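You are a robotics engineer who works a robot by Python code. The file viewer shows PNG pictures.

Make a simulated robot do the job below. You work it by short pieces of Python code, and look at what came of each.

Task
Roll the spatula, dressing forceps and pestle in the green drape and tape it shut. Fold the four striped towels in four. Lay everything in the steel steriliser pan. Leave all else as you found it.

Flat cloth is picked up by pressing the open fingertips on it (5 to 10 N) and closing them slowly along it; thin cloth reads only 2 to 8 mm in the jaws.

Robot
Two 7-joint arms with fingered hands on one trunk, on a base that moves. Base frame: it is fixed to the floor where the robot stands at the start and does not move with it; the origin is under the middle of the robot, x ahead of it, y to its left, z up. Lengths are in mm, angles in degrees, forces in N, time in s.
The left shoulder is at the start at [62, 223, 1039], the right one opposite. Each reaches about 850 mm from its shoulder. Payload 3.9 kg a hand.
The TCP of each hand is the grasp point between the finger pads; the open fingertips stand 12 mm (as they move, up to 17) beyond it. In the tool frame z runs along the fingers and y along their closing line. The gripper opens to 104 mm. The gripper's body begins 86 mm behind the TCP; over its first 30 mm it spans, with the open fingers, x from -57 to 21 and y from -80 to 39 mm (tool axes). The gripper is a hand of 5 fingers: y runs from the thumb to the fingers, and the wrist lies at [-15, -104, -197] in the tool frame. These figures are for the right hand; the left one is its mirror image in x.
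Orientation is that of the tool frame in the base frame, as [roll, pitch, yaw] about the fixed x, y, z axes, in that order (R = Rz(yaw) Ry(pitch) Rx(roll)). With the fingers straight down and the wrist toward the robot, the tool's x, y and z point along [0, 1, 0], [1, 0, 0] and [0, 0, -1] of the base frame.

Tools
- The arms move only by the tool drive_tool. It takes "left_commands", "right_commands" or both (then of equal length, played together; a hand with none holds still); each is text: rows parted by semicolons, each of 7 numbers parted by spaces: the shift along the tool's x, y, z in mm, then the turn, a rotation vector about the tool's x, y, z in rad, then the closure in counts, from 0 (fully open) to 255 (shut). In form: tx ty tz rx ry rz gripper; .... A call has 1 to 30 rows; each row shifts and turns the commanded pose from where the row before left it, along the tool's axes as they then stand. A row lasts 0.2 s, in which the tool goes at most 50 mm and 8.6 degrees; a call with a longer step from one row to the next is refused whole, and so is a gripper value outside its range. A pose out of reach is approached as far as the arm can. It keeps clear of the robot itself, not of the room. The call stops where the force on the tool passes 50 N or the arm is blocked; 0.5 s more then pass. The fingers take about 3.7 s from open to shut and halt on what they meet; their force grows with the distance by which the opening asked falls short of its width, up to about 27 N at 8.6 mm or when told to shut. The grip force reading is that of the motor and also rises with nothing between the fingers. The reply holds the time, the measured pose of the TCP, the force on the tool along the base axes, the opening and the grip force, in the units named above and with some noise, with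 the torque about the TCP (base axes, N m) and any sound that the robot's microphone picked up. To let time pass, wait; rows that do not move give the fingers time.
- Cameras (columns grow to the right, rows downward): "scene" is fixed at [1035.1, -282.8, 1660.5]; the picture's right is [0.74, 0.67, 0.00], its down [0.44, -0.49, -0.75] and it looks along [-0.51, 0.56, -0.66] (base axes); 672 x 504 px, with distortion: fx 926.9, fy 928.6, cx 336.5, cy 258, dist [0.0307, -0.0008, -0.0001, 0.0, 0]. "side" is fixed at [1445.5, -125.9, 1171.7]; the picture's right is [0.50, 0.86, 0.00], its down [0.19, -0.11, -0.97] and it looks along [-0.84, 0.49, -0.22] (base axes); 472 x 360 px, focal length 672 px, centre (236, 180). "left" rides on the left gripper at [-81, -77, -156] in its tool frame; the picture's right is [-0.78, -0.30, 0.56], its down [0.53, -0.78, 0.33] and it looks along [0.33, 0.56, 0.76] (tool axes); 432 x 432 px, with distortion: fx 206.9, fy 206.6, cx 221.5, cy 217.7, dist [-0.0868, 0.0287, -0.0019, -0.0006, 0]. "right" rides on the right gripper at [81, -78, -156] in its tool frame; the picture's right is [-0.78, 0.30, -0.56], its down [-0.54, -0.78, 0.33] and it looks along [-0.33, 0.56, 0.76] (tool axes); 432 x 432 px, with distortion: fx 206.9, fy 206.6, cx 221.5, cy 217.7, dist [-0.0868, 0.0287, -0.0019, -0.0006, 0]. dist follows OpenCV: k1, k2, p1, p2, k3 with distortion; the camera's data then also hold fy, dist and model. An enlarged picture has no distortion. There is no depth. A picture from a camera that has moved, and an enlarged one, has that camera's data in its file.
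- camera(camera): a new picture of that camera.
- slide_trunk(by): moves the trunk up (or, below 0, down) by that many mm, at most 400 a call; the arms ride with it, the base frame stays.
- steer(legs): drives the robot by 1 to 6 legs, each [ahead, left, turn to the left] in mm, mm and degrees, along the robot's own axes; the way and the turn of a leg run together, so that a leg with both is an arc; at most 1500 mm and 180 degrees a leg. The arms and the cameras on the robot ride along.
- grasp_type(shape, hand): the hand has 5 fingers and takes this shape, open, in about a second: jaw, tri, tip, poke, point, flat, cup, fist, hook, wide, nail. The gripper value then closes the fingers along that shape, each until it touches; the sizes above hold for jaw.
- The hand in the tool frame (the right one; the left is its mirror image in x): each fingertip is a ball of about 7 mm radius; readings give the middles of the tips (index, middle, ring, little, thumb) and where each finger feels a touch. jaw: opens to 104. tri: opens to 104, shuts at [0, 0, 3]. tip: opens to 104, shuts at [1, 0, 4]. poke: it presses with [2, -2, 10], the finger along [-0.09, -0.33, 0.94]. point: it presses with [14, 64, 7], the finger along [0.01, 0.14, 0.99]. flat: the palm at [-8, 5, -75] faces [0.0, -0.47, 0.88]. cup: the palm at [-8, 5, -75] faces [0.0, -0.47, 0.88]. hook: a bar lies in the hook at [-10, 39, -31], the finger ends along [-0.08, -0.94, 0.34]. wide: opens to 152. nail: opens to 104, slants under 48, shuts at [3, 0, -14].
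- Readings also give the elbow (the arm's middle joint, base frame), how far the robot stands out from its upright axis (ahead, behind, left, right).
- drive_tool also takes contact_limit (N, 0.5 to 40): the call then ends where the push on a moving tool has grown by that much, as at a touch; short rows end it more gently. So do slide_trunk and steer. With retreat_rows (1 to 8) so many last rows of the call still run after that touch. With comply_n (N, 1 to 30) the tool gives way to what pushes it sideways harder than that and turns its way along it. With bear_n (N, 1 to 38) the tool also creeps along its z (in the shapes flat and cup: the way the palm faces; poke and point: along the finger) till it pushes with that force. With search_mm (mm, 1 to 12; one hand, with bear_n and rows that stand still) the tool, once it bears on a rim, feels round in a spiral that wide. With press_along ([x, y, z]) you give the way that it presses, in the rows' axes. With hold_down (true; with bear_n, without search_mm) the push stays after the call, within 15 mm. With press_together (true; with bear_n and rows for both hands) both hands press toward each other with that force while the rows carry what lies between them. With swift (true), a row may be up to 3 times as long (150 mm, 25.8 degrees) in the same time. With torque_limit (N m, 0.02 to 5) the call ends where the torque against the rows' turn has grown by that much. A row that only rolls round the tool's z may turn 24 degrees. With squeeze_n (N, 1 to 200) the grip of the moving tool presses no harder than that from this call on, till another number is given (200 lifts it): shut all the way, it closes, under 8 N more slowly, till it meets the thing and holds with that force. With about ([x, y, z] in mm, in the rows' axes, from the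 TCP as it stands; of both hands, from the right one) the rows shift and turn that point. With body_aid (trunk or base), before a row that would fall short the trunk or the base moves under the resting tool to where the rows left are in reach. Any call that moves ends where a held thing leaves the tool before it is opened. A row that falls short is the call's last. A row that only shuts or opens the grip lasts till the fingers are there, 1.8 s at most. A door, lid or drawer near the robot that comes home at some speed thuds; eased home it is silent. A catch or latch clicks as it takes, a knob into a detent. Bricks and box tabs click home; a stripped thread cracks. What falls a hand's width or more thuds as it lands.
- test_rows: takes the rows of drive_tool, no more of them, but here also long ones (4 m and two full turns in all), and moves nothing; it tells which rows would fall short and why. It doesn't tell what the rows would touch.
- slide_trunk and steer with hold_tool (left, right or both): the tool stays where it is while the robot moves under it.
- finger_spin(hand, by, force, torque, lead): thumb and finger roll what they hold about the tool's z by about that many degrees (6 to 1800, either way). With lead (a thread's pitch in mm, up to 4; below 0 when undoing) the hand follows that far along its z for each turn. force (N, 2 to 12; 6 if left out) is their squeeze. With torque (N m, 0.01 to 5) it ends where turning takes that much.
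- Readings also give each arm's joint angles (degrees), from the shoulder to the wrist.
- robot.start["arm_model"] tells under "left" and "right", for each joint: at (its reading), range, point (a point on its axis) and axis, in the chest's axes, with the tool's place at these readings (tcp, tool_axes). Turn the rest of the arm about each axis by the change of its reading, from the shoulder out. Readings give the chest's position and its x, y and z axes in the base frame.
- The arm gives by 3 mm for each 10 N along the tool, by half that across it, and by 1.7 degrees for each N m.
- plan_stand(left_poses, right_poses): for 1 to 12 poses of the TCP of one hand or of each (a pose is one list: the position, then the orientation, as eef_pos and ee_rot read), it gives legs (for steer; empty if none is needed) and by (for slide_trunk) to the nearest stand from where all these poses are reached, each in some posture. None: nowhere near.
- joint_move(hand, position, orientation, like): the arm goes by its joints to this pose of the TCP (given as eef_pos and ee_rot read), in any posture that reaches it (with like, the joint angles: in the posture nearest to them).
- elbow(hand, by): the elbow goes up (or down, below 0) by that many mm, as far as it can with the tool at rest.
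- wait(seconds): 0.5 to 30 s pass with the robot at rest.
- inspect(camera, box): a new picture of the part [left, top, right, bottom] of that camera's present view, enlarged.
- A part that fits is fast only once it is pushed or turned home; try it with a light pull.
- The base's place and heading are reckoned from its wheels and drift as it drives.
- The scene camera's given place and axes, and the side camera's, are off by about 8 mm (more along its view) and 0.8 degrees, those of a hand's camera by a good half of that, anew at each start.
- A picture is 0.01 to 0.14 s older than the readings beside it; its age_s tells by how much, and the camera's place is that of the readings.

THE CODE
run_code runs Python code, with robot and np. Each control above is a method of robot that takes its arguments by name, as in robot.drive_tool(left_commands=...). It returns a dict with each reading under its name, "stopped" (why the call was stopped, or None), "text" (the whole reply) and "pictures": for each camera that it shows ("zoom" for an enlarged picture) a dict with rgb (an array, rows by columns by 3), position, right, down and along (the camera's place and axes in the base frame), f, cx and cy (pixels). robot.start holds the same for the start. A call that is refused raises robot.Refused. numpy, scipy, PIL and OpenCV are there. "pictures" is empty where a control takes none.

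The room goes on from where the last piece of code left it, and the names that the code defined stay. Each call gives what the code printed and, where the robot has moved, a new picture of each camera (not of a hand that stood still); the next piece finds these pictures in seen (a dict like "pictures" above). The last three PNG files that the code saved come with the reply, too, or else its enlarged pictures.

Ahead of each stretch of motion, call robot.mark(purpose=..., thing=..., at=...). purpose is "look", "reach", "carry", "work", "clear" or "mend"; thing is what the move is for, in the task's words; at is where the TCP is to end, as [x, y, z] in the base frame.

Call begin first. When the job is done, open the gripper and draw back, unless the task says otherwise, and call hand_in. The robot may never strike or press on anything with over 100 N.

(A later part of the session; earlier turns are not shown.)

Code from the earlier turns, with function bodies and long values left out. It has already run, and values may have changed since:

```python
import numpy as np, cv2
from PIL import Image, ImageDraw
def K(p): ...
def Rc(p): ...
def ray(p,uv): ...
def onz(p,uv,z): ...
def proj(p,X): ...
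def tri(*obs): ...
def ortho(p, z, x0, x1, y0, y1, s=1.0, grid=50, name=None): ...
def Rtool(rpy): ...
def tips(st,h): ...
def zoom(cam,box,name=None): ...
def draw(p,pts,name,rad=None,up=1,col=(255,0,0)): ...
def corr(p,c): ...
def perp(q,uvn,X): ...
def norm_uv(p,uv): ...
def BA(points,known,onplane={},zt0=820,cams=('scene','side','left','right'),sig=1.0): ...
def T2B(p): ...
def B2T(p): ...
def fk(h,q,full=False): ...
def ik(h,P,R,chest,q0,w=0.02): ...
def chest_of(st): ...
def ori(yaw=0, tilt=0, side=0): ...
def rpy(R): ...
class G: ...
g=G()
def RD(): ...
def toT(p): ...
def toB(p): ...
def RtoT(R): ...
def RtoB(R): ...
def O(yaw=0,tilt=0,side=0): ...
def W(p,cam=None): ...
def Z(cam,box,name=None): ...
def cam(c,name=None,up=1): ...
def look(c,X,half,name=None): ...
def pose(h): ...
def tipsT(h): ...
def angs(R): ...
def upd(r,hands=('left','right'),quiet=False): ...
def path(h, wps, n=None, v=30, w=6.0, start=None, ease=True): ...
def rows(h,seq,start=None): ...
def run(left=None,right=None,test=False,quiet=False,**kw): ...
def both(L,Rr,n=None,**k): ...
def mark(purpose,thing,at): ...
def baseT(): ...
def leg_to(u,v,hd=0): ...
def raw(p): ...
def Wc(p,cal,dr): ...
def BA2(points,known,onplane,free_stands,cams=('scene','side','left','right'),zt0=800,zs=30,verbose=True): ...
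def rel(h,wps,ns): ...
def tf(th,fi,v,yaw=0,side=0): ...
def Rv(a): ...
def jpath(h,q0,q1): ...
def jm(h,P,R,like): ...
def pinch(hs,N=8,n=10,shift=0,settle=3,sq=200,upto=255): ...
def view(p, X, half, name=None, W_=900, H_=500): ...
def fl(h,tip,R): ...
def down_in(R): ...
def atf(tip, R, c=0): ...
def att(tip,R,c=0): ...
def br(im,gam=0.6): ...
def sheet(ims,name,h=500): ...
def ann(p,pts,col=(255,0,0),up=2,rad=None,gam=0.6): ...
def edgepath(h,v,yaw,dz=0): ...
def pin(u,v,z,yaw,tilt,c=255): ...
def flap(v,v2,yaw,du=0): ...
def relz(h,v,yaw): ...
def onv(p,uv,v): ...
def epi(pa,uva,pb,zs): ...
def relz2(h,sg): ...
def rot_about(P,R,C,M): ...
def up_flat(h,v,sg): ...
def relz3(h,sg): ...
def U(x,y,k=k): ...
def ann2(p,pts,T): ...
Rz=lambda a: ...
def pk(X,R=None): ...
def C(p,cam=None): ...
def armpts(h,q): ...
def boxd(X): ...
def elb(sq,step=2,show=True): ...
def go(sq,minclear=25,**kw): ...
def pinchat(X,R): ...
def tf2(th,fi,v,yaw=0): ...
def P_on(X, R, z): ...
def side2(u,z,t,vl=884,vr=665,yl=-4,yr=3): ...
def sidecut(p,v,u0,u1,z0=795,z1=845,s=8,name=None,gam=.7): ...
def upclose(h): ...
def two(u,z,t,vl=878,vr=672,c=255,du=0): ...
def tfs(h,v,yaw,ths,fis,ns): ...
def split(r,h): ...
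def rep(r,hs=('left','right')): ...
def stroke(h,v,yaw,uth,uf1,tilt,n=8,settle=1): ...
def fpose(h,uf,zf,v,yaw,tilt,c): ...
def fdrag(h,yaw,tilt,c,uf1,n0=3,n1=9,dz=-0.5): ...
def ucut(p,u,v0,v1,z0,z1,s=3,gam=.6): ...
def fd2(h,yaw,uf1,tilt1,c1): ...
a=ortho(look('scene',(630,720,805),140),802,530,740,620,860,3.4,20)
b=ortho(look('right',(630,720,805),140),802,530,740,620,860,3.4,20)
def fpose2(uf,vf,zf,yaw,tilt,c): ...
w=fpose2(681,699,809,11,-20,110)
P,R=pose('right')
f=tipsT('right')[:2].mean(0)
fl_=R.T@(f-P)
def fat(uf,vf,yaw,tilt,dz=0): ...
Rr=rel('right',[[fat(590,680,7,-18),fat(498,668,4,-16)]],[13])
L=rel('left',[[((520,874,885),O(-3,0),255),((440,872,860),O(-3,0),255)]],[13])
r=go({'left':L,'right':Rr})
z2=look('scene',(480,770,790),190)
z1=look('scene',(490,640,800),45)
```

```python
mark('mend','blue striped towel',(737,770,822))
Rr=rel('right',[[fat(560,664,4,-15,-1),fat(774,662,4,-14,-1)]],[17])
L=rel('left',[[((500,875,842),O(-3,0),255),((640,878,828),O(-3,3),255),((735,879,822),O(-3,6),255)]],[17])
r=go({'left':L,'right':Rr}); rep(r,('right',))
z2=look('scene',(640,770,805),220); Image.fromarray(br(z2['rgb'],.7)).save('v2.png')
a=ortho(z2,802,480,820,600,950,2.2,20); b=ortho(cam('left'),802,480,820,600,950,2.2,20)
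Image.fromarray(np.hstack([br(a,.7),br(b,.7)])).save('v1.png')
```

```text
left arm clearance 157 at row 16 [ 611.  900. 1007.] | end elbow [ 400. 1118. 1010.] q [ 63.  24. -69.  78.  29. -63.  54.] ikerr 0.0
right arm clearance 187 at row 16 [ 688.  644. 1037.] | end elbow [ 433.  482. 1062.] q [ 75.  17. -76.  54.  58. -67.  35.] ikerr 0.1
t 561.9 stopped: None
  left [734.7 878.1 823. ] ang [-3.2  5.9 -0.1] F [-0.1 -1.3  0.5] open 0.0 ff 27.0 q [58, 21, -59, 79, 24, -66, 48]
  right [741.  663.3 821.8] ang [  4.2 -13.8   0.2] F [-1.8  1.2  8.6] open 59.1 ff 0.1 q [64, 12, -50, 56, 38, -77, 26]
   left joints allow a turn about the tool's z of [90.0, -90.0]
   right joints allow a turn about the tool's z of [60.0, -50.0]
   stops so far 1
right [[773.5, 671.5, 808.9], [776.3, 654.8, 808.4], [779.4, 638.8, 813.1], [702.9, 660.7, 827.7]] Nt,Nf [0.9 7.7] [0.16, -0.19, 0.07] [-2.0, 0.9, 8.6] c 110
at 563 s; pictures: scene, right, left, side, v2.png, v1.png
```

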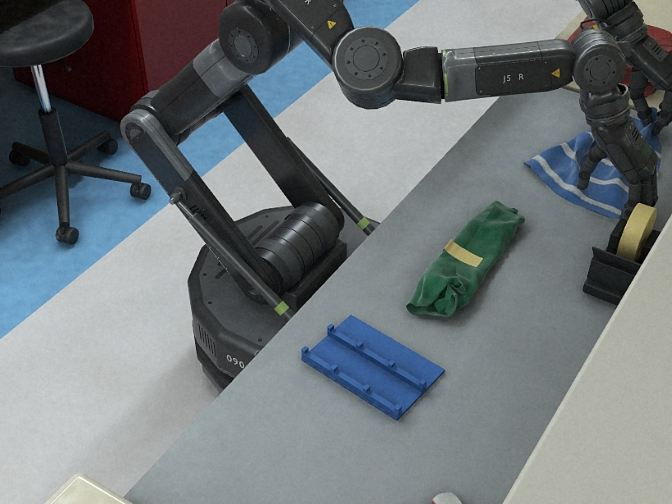

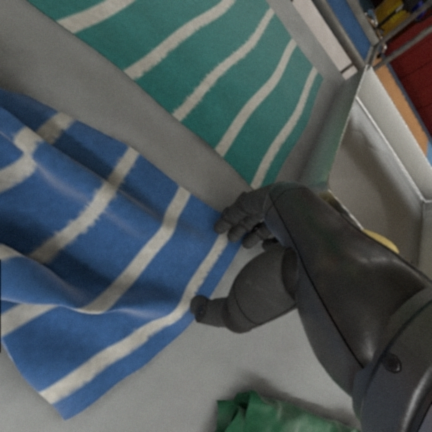

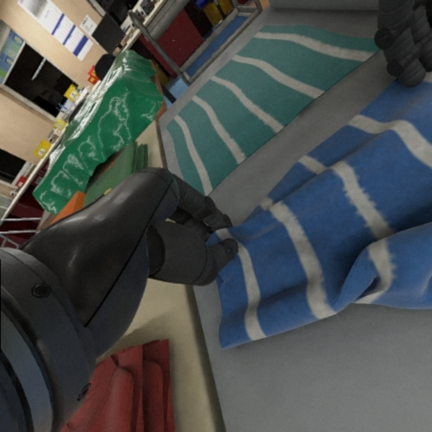

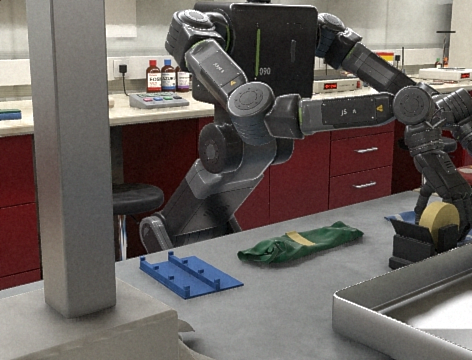

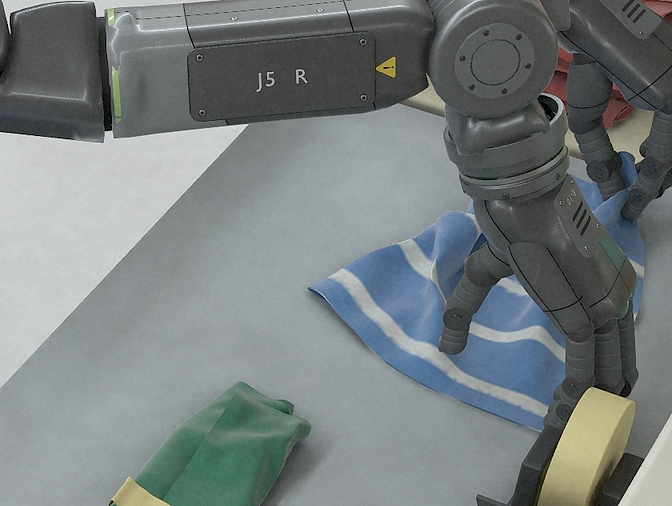

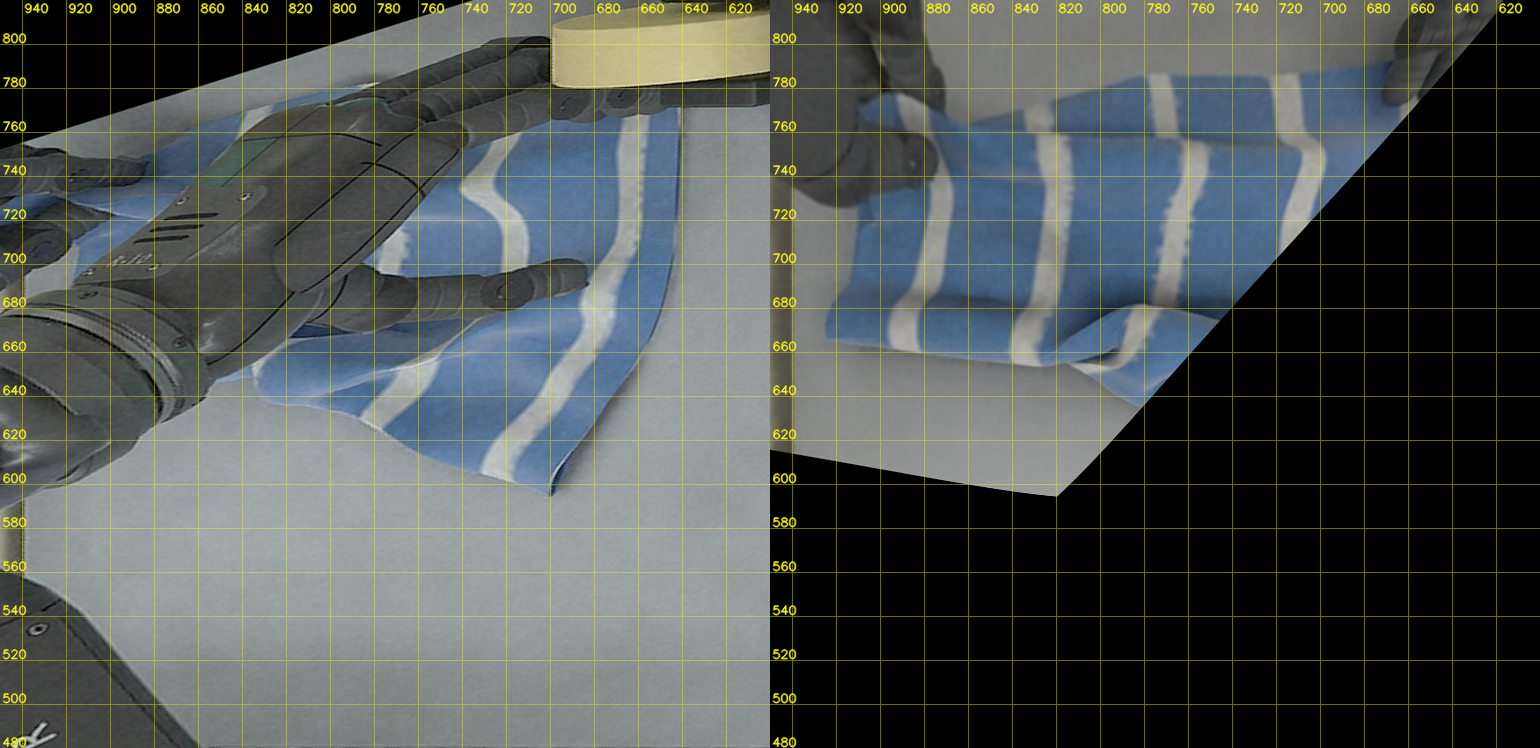

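```python
mark('mend','blue striped towel',(735,879,815))
P,R=pose('left')
L=rel('left',[((735,879,817),O(-3,2),255),((735,879,816.5),O(-3,1),215),((735,879,817),O(-3,0.5),178)],[2,3,3])+[]
L+=[L[-1]]*2
r=go({'left':L}); rep(r,('left',))
z2=look('scene',(730,880,812),70); z3=look('left',(730,870,812),80); z4=look('right',(730,870,812),70)
Image.fromarray(np.hstack([cv2.resize(br(z2['rgb'],.6),(800,600))]+[cv2.resize(br(z['rgb'],.6),(600,600)) for z in (z3,z4)])).save('v1.png')
```

```text
left arm clearance 160 at row 0 [ 618.  900. 1010.] | end elbow [ 412. 1110. 1025.] q [ 67.  22. -72.  73.  37. -64.  51.] ikerr 0.0
t 565.7 stopped: None
  left [735.2 879.3 816.3] ang [-3.1  0.8 -0.3] F [-0.3 -0.2  0.3] open 29.5 ff 0.1 q [59, 19, -59, 74, 29, -68, 44]
   left_mean force [-0.31, -0.2, 0.29]
   right_mean force [1.29, 0.76, 7.46]
   left joints allow a turn about the tool's z of [80.0, -80.0]
   stops so far 1
left [[756.7, 872.9, 813.7], [758.1, 889.2, 812.6], [759.7, 905.5, 816.5], [711.1, 880.7, 813.0]] Nt,Nf [-0.8  1.1] [0.04, -0.04, 0.02] [-0.3, -0.2, 0.3] c 178
at 566 s; pictures: scene, left, side, v1.png
```

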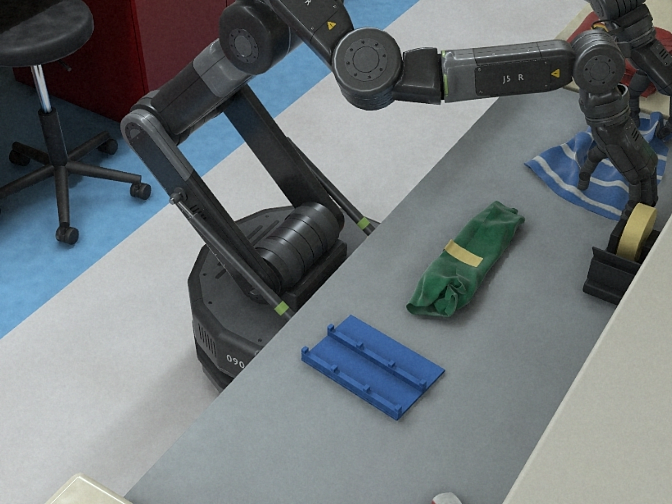

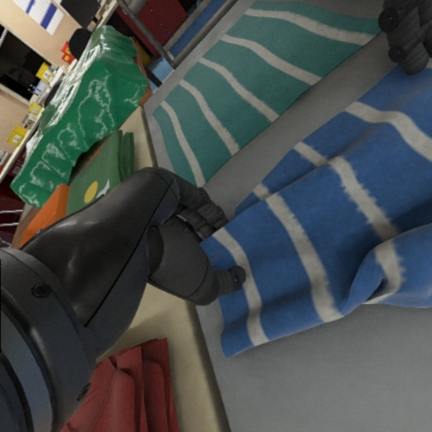

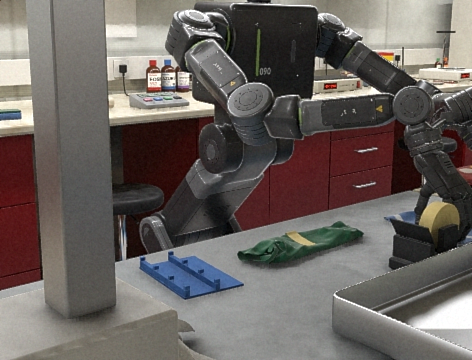

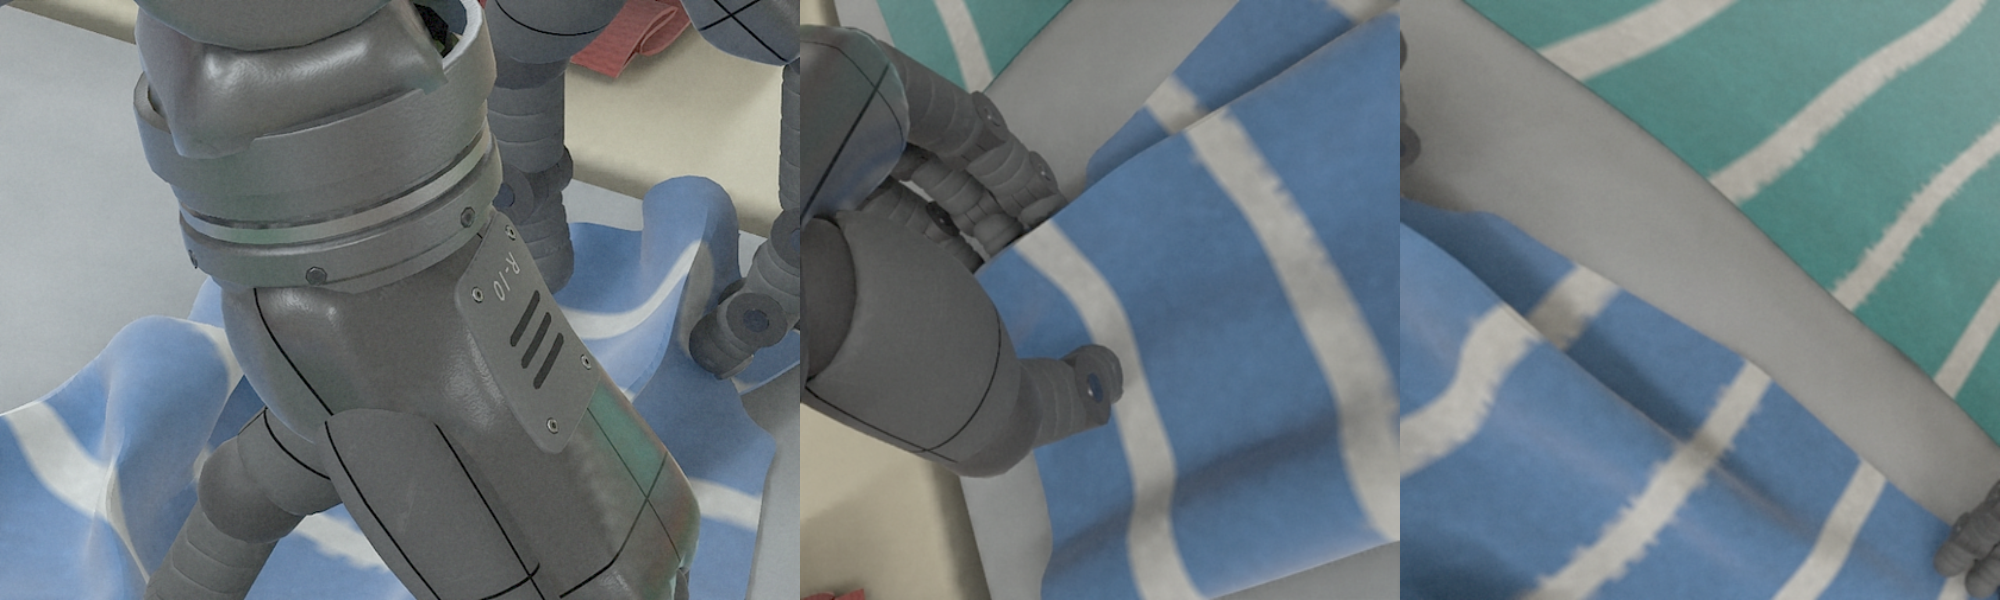

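```python
mark('mend','blue striped towel',(445,770,840))
R1=O(-3,0.5)
L=rel('left',[((737,880,828.5),R1,185),((738,880,828.5),R1,255)],[3,5]); L+=[L[-1]]*2
r=go({'left':L},squeeze_n=200); print(g.st['left_fingertips'])
P,R=pose('right'); f=tipsT('right')[:2].mean(0); fl_=R.T@(f-P)
L=rel('left',[[((700,878,865),O(-3,0),255),((560,872,890),O(-3,0),255),((440,868,865),O(-3,0),255)]],[17])
Rr=rel('right',[[fat(700,665,4,-15,0.5),fat(499,668,4,-16,1)]],[17])
r=go({'left':L,'right':Rr}); rep(r,('right',))
pl=cam('left'); pr=cam('right')
Image.fromarray(np.hstack([ucut(pl,450,620,940,540,900,2),ucut(pr,450,620,940,540,900,2)])).save('v1.png')
z2=look('scene',(480,770,790),190); Image.fromarray(br(z2['rgb'],.7)).save('v2.png')
```

```text
left arm clearance 166 at row 0 [ 630.  901. 1016.] | end elbow [ 416. 1112. 1033.] q [ 69.  23. -73.  74.  38. -64.  51.] ikerr 0.0
t 569.8 stopped: None
  left [738.2 880.1 829.1] ang [-3.1  0.5  0.1] F [ 0.1 -0.3  0.5] open 6.2 ff 27.1 q [61, 19, -58, 74, 30, -70, 43]
   left_mean force [0.2, -0.65, 0.53]
   right_mean force [0.9, 0.49, 7.67]
   left joints allow a turn about the tool's z of [80.0, -80.0]
   stops so far 1
[[-4.9, 11.1, 3.9], [11.3, 10.5, 3.9], [26.8, 6.9, -0.7], [43.5, 8.6, -12.4], [0.9, 0.2, -1.6]]
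left arm clearance 180 at row 0 [ 416. 1116. 1038.] | end elbow [ 401. 1182. 1098.] q [  82.   36. -103.  140.   33.  -93.  104.] ikerr 0.0
right arm clearance 188 at row 0 [ 681.  644. 1038.] | end elbow [ 373.  353. 1079.] q [ 76.  42. -95. 126.  49. -81.  83.] ikerr 0.0
t 574.5 stopped: None
  left [440.4 866.1 864.9] ang [-2.6 -0.   0.2] F [ 0.1 -0.5  0.2] open 1.5 ff 27.0 q [45, 32, -67, 140, 18, -109, 74]
  right [463.7 668.  824.1] ang [  3.7 -16.5  -0.1] F [ 0.2 -0.6  0.7] open 59.1 ff 0.0 q [39, 33, -52, 125, 34, -104, 59]
   left joints allow a turn about the tool's z of [270.0, -10.0]
   right joints allow a turn about the tool's z of [100.0, -230.0]
   stops so far 1
right [[496.7, 676.5, 809.8], [498.9, 659.4, 810.2], [501.5, 643.1, 813.9], [426.0, 665.8, 831.7]] Nt,Nf [ 0.7 -0. ] [0.09, 0.05, 0.01] [0.3, -0.6, 0.7] c 110
at 576 s; pictures: scene, right, left, side, v1.png, v2.png
```

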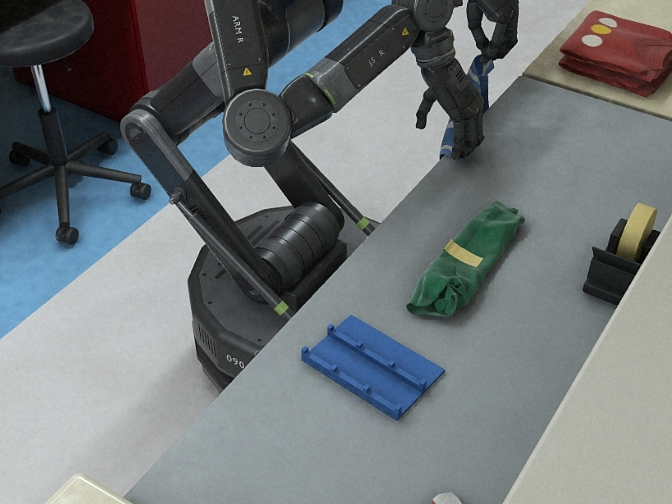

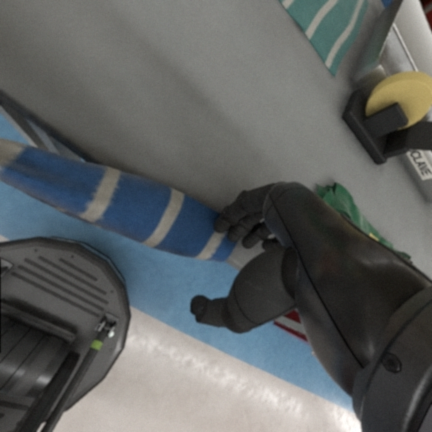

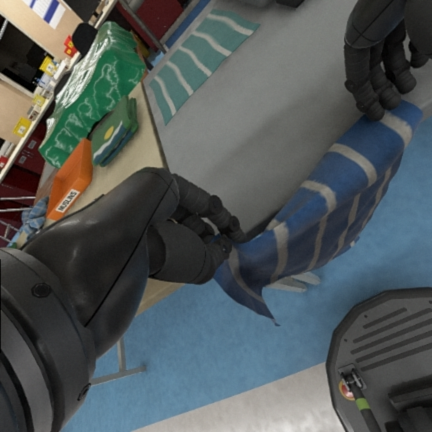

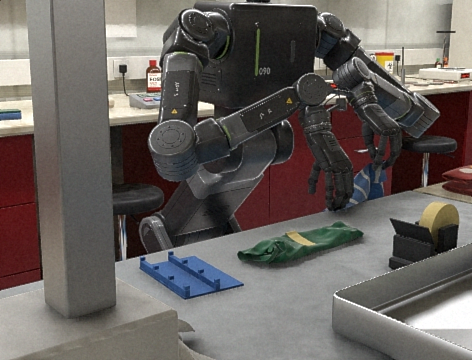

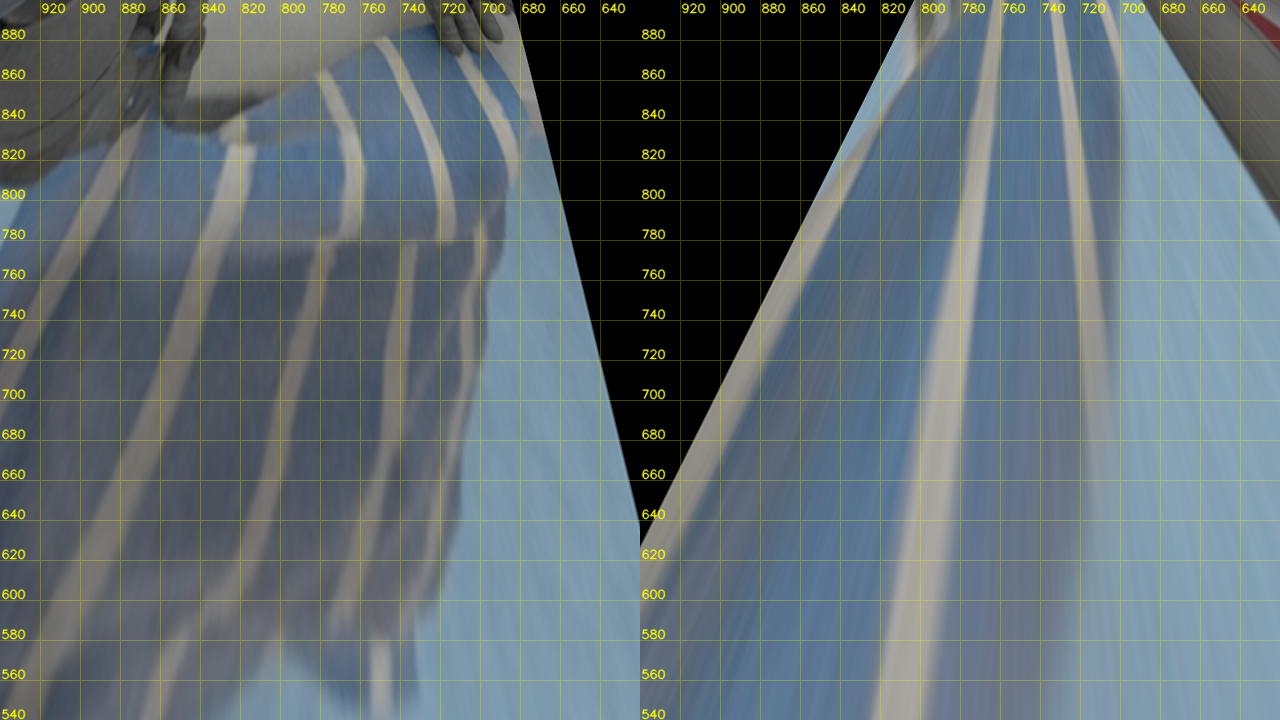

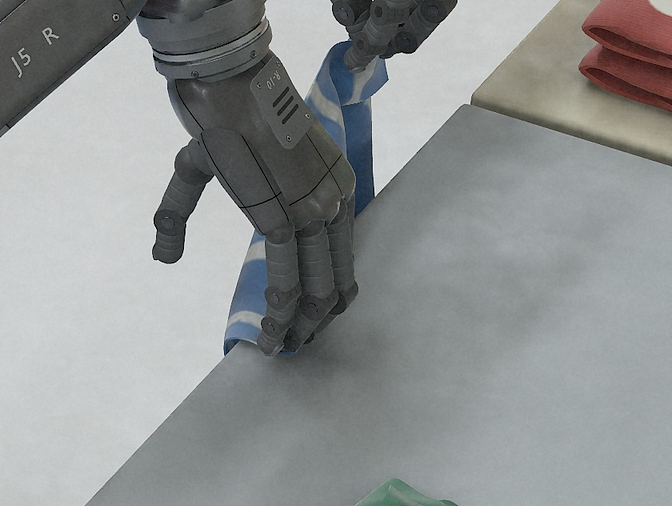

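```python
z1=look('scene',(495,665,803),40); z2=look('left',(495,675,803),45); z3=look('right',(495,675,803),45); z4=look('side',(495,670,803),50)
Image.fromarray(np.hstack([cv2.resize(br(z['rgb'],.6),(800,600)) for z in (z1,z4)])).save('v1.png')
Image.fromarray(np.hstack([cv2.resize(br(z['rgb'],.6),(600,600)) for z in (z2,z3)])).save('v2.png')
print(g.st['left_fingertips'])
```

```text
[[-14.2, 5.5, 3.5], [11.9, 9.9, 4.2], [27.4, 4.2, 0.0], [42.5, 6.0, -11.5], [0.1, 5.8, -2.3]]
at 578 s; pictures: v1.png, v2.png
```

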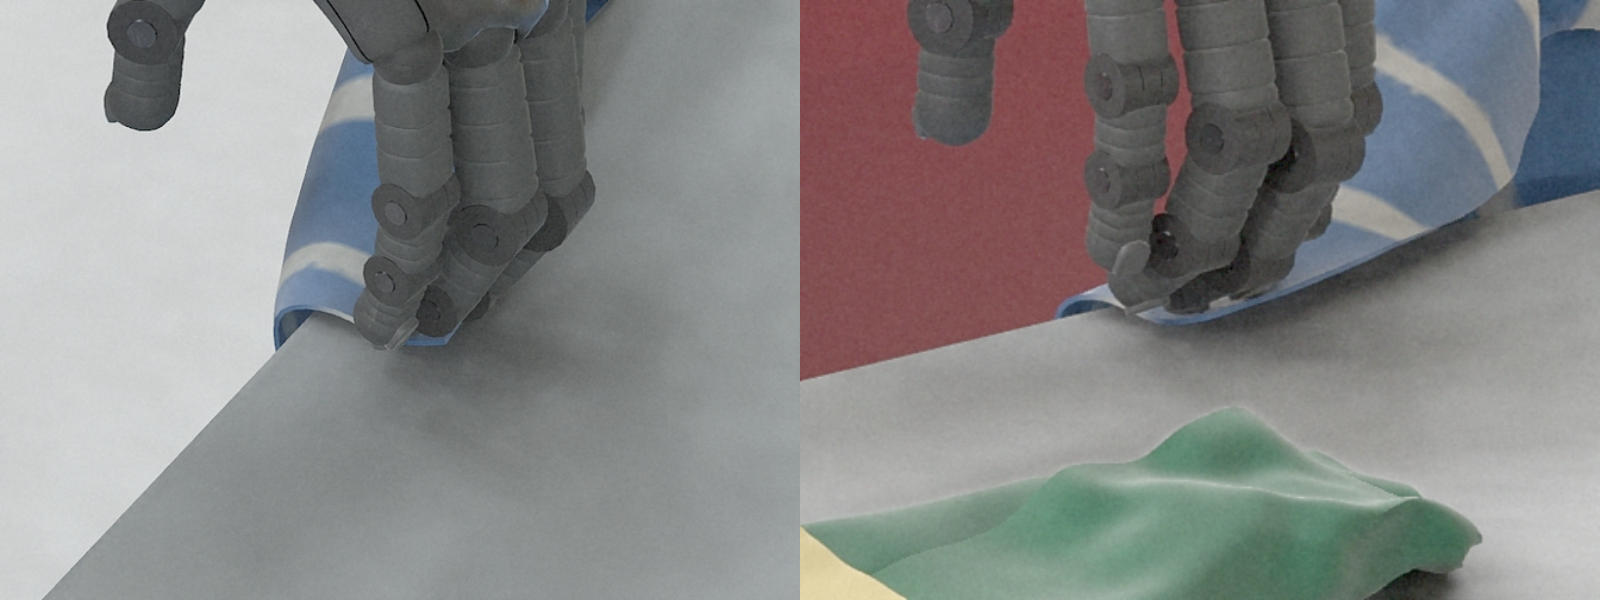

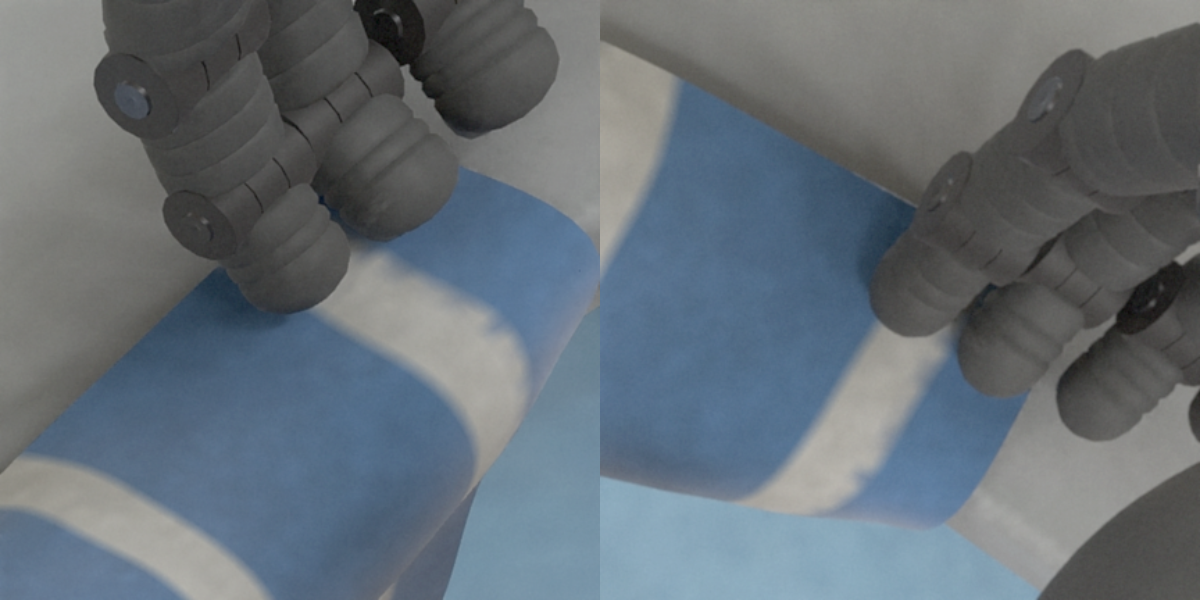

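```python
mark('mend','blue striped towel',(735,770,824))
r=run(right=[(*pose('right'),110)]*4,bear_n=6,quiet=True)
P,R=pose('right'); f=tipsT('right')[:2].mean(0); fl_=R.T@(f-P)
Rr=rel('right',[[fat(560,664,4,-15,-0.3),fat(776,660,4,-14,0)]],[17])
L=rel('left',[[((505,874,845),O(-3,0),255),((640,878,833),O(-3,2),255),((733,880,828),O(-3,4),255)]],[17])
r=go({'left':L,'right':Rr}); rep(r,('right',))
z2=look('scene',(640,770,805),220); Image.fromarray(br(z2['rgb'],.7)).save('v2.png')
a=ortho(z2,802,480,820,600,950,2.2,20); b=ortho(cam('left'),802,480,820,600,950,2.2,20)
Image.fromarray(np.hstack([br(a,.7),br(b,.7)])).save('v1.png')
```

```text
left arm clearance 167 at row 16 [ 616.  901. 1017.] | end elbow [ 406. 1119. 1021.] q [ 66.  24. -71.  77.  32. -64.  54.] ikerr 0.0
right arm clearance 189 at row 16 [ 689.  641. 1039.] | end elbow [ 433.  481. 1062.] q [ 75.  17. -76.  54.  59. -67.  34.] ikerr 0.1
t 583.8 stopped: None
  left [732.8 879.1 828.1] ang [-3.2  3.7  0.1] F [-0.1 -0.4  0.5] open 1.5 ff 26.6 q [60, 21, -60, 78, 27, -68, 47]
  right [741.7 661.8 822. ] ang [  3.9 -13.9   0.1] F [-2.6 -0.1 13.2] open 59.1 ff 0.0 q [64, 12, -49, 55, 37, -77, 26]
   left joints allow a turn about the tool's z of [90.0, -90.0]
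   right joints allow a turn about the tool's z of [50.0, -50.0]
   stops so far 1
right [[776.5, 670.8, 809.3], [777.6, 653.1, 809.0], [780.0, 637.2, 813.3], [703.7, 659.4, 827.9]] Nt,Nf [ 1.7 11.5] [0.18, -0.31, 0.03] [-2.6, -0.5, 13.2] c 110
at 584 s; pictures: scene, right, left, side, v2.png, v1.png
```

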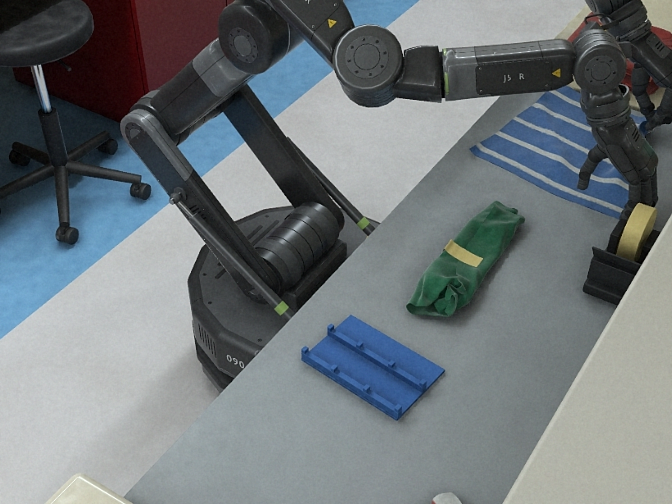

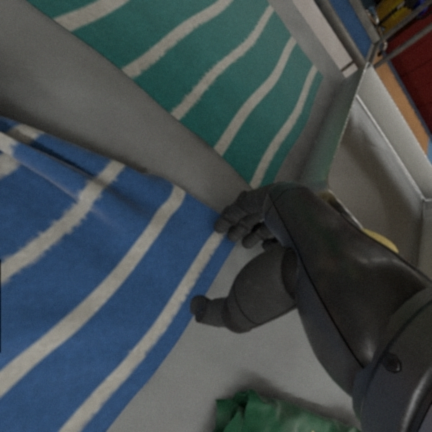

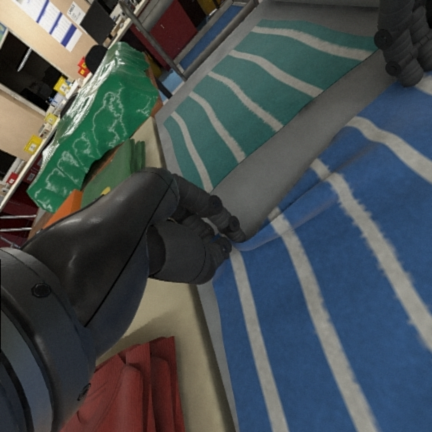

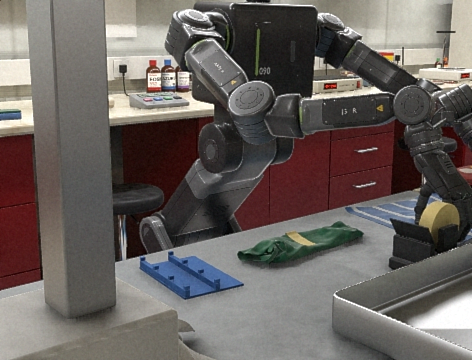

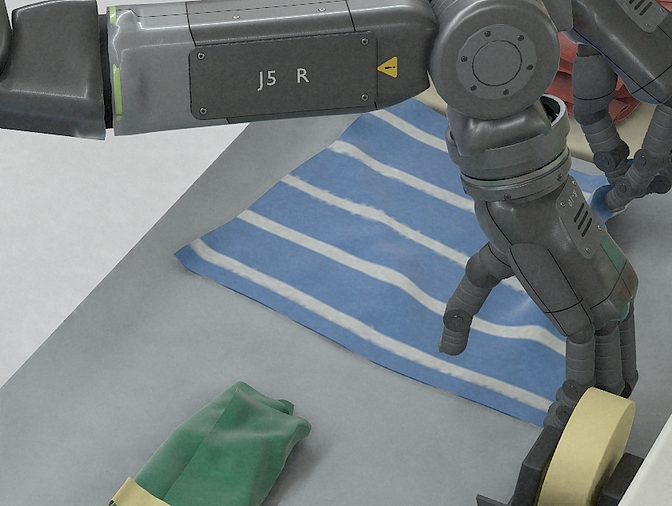

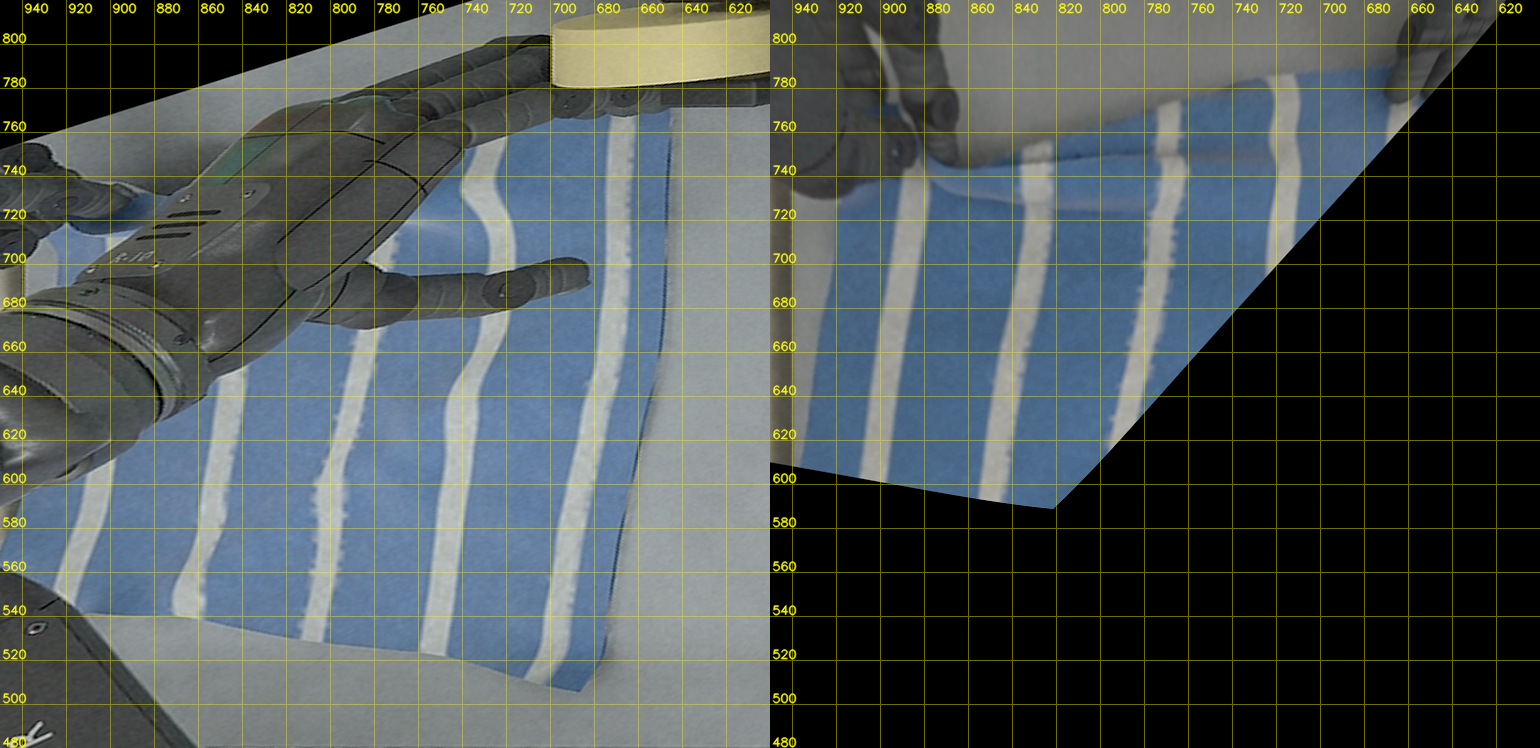

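```python
mark('mend','blue striped towel',(735,893,812))
P,R=pose('left'); Y=-8
w0=tf((688,809),(716,811),898,Y)
L=rel('left',[((733,880,824),O(-3,2),205),[((728,882,850),O(-5,2),200),((706,896,846),O(Y,3),212),(w0[0]+[0,0,3],w0[1],w0[2])]],[4,10])
r=go({'left':L},quiet=True)
P,R=pose('left'); d=O(Y,0)[:,1]; c0=g.grip['left']
s=[(P,O(Y,4.0),c0)]*4+[(P+d*0.204*c0*i/12,O(Y,4.0-1.6*i/12),c0*(1-i/12)) for i in range(1,13)]; s+=[s[-1]]*3
r=go({'left':s},bear_n=5); rep(r,('left',))
a=ortho(look('scene',(660,790,805),220),802,480,840,600,970,2.0,20); b=ortho(cam('left'),802,480,840,600,970,2.0,20)
Image.fromarray(np.hstack([br(a,.7),br(b,.7)])).save('v1.png')
```

```text
left arm clearance 156 at row 13 [ 587.  929. 1006.] | end elbow [ 381. 1152. 1007.] q [ 61.  30. -69.  86.  32. -62.  50.] ikerr 0.0
left arm clearance 155 at row 2 [ 587.  930. 1005.] | end elbow [ 405. 1118. 1016.] q [ 65.  23. -68.  72.  37. -59.  43.] ikerr 0.0
t 591.5 stopped: None
  left [746.2 892.  811.6] ang [-7.9  2.3 -0.1] F [-1.7  0.2  6. ] open 100.0 ff 0.0 q [60, 21, -60, 72, 33, -62, 38]
   left_mean force [-0.97, -0.21, 3.74]
   right_mean force [-0.77, -0.05, 12.59]
   left joints allow a turn about the tool's z of [70.0, -80.0]
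   stops so far 1
left [[803.1, 878.3, 810.9], [805.5, 895.3, 809.9], [809.2, 911.0, 814.3], [685.2, 900.9, 808.2]] Nt,Nf [ 4.4 -0.7] [0.01, 0.31, 0.01] [-1.7, -0.1, 6.0] c 0
at 592 s; pictures: scene, left, side, v1.png
```

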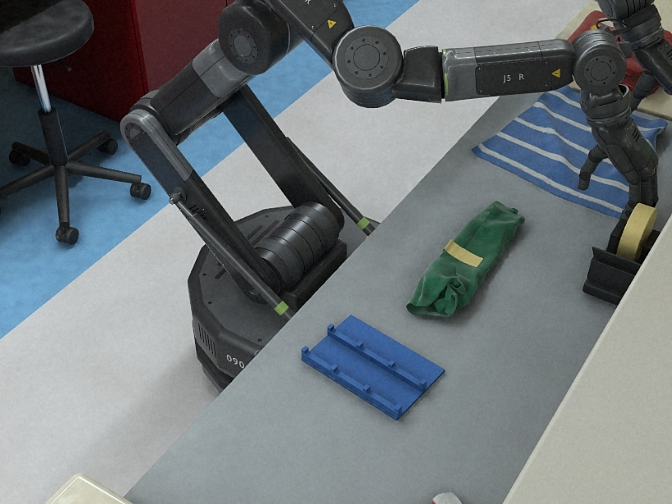

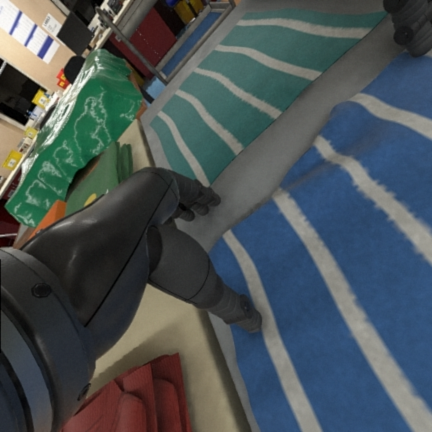

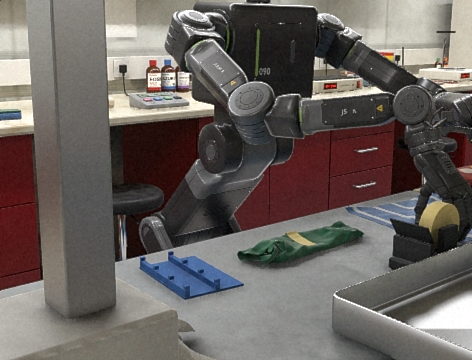

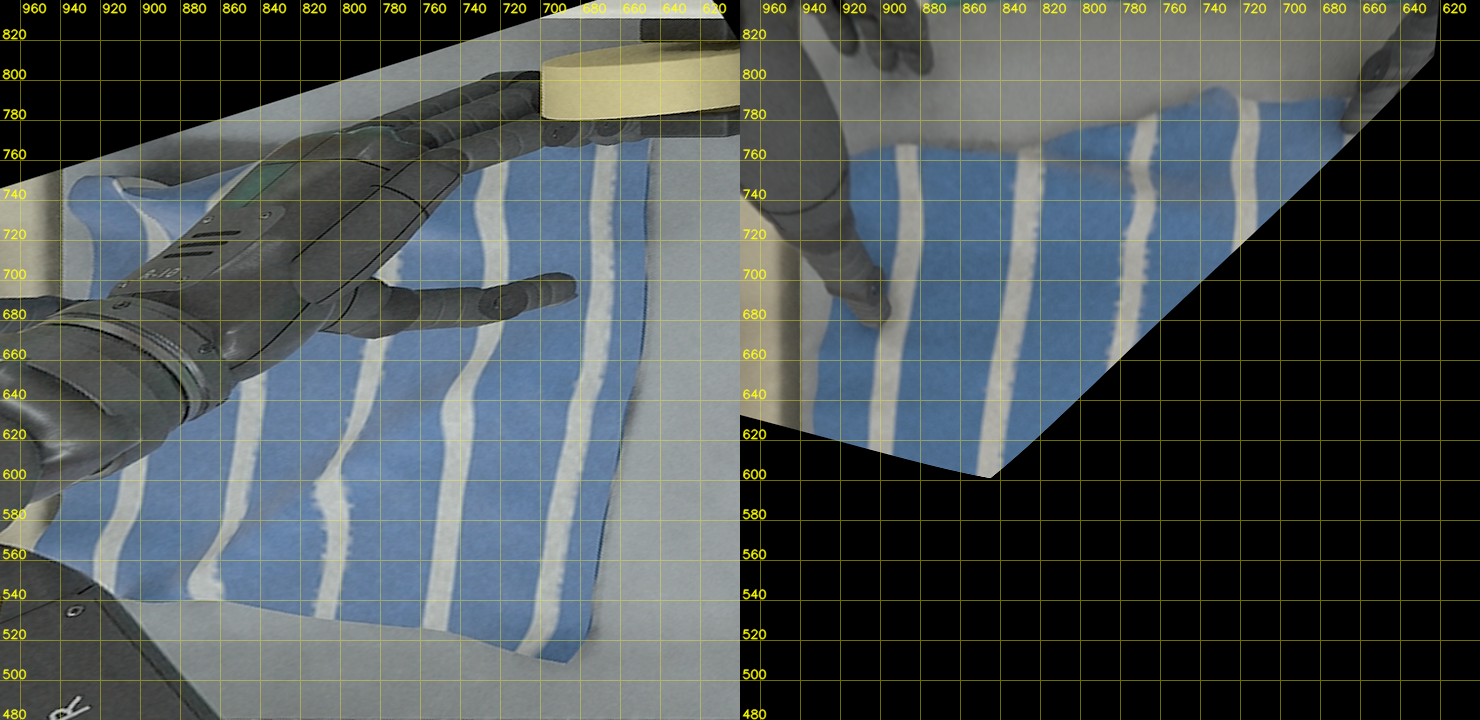

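```python
z1=look('scene',(735,900,808),60); z2=look('left',(750,860,806),70); z3=look('right',(760,850,806),70); z4=look('side',(740,880,806),70)
Image.fromarray(np.hstack([cv2.resize(br(z['rgb'],.6),(800,600)) for z in (z1,z4)])).save('v1.png')
Image.fromarray(np.hstack([cv2.resize(br(z['rgb'],.6),(700,700)) for z in (z2,z3)])).save('v2.png')
```

```text
at 592 s; pictures: v1.png, v2.png
```

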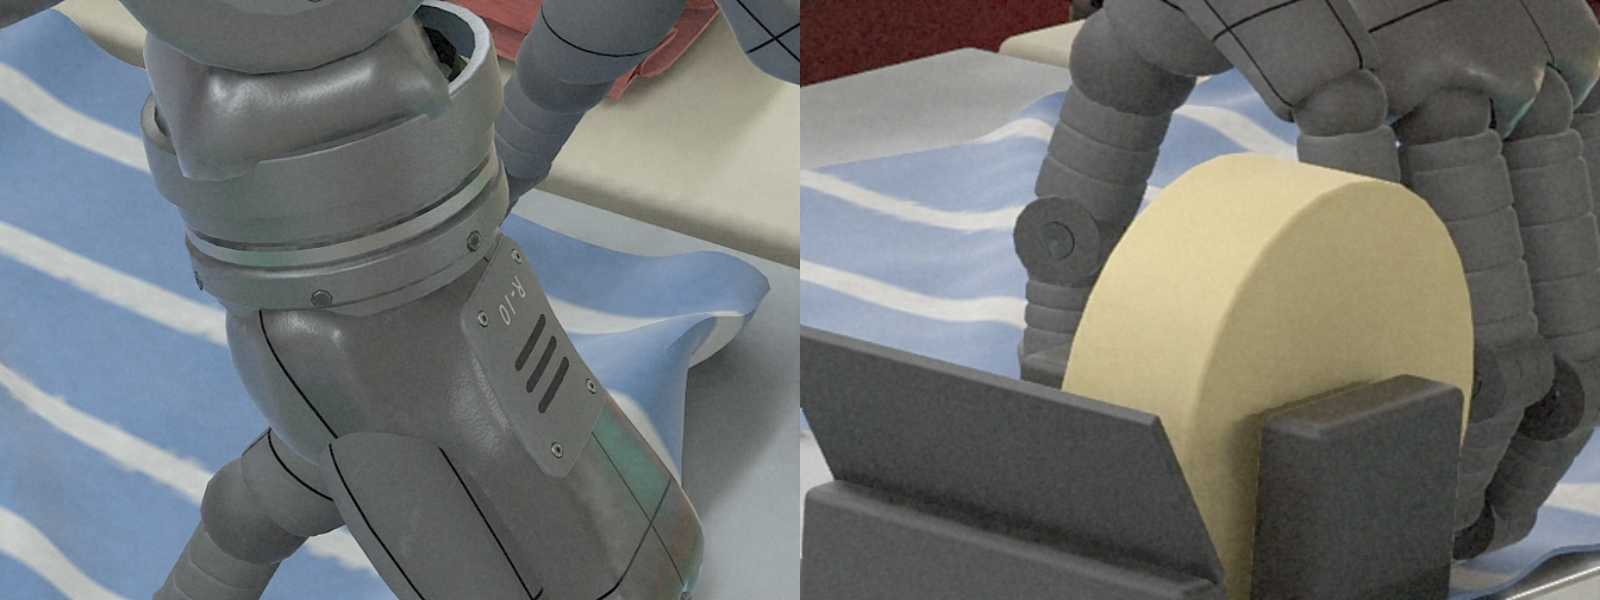

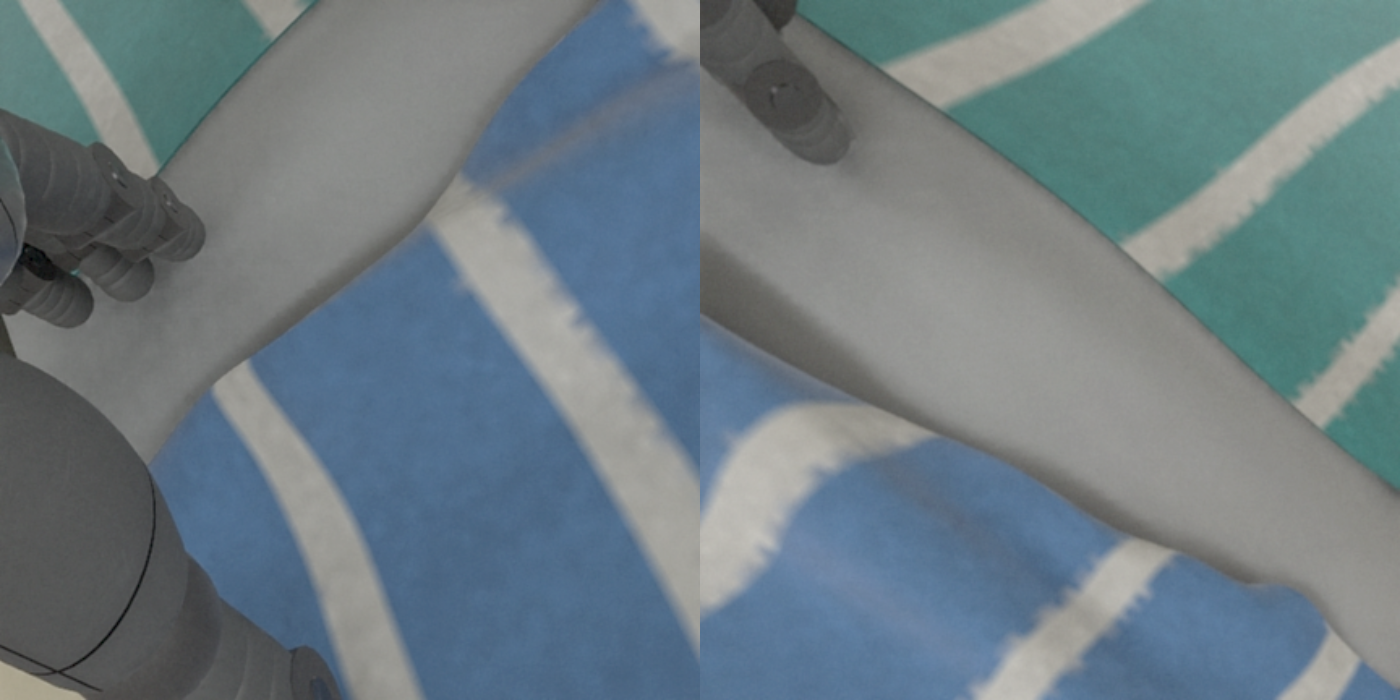

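```python
mark('reach','blue striped towel',(667,787,813))
Pl,Rl=pose('left'); Pr,Rq=pose('right')
RL=O(-12.5,0.6); RR=O(-6.5,0.6)
L=rel('left',[[(Pl+[-3,0,36],O(-9,2),15),((700,893,852),O(-11,1),110),((685,893,835),RL,142)],((685,893,816),RL,142)],[13,4])
Rr=rel('right',[[(Pr+[-6,0,25],O(3,-10),112),((665,678,850),O(-4,-1),135),((649,681,835),RR,142)],((649,681,817),RR,142)],[13,4])
r=go({'left':L,'right':Rr},quiet=True)
r=run(left=[(pose('left')[0],RL,142)]*6,right=[(pose('right')[0],RR,142)]*6,bear_n=7); rep(r)
z2=look('scene',(660,790,805),220)
a=ortho(z2,802,480,840,620,980,2.0,20); b=ortho(cam('left'),802,480,840,620,980,2.0,20); c=ortho(cam('right'),802,480,840,620,980,2.0,20)
Image.fromarray(np.hstack([br(a,.7),br(b,.7),br(c,.7)])).save('v1.png')
```

```text
left arm clearance 162 at row 16 [ 584.  931. 1012.] | end elbow [ 384. 1158. 1015.] q [ 63.  31. -71.  88.  39. -63.  46.] ikerr 0.0
right arm clearance 163 at row 16 [ 542.  678. 1013.] | end elbow [ 396.  413. 1033.] q [ 68.  30. -82.  96.  32. -77.  76.] ikerr 0.0
t 597.2 stopped: None
  left [685.5 892.3 813.2] ang [-12.8   0.8   0.1] F [-0.2  0.3  7.1] open 45.6 ff 0.0 q [55, 28, -60, 88, 34, -67, 39]
  right [647.  679.  813.5] ang [-6.7  0.5 -0.3] F [ 0.6 -0.2  6.5] open 46.2 ff 0.1 q [48, 23, -54, 96, 17, -85, 58]
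   left_mean force [-0.27, 0.14, 6.63]
   right_mean force [0.5, -0.16, 7.05]
   left joints allow a turn about the tool's z of [100.0, -120.0]
   right joints allow a turn about the tool's z of [70.0, -150.0]
   stops so far 1
left [[713.8, 880.0, 809.6], [717.6, 896.1, 809.1], [721.6, 910.2, 813.6], [655.2, 899.2, 809.6]] Nt,Nf [2.2 4.4] [0.05, -0.07, 0.0] [-0.2, 0.3, 7.1] c 142
right [[677.9, 681.4, 809.6], [675.4, 664.6, 809.2], [674.6, 648.4, 813.6], [616.8, 682.6, 810.6]] Nt,Nf [7. 0.] [-0.05, 0.21, -0.01] [0.6, -0.1, 6.5] c 142
at 597 s; pictures: scene, right, left, side
```

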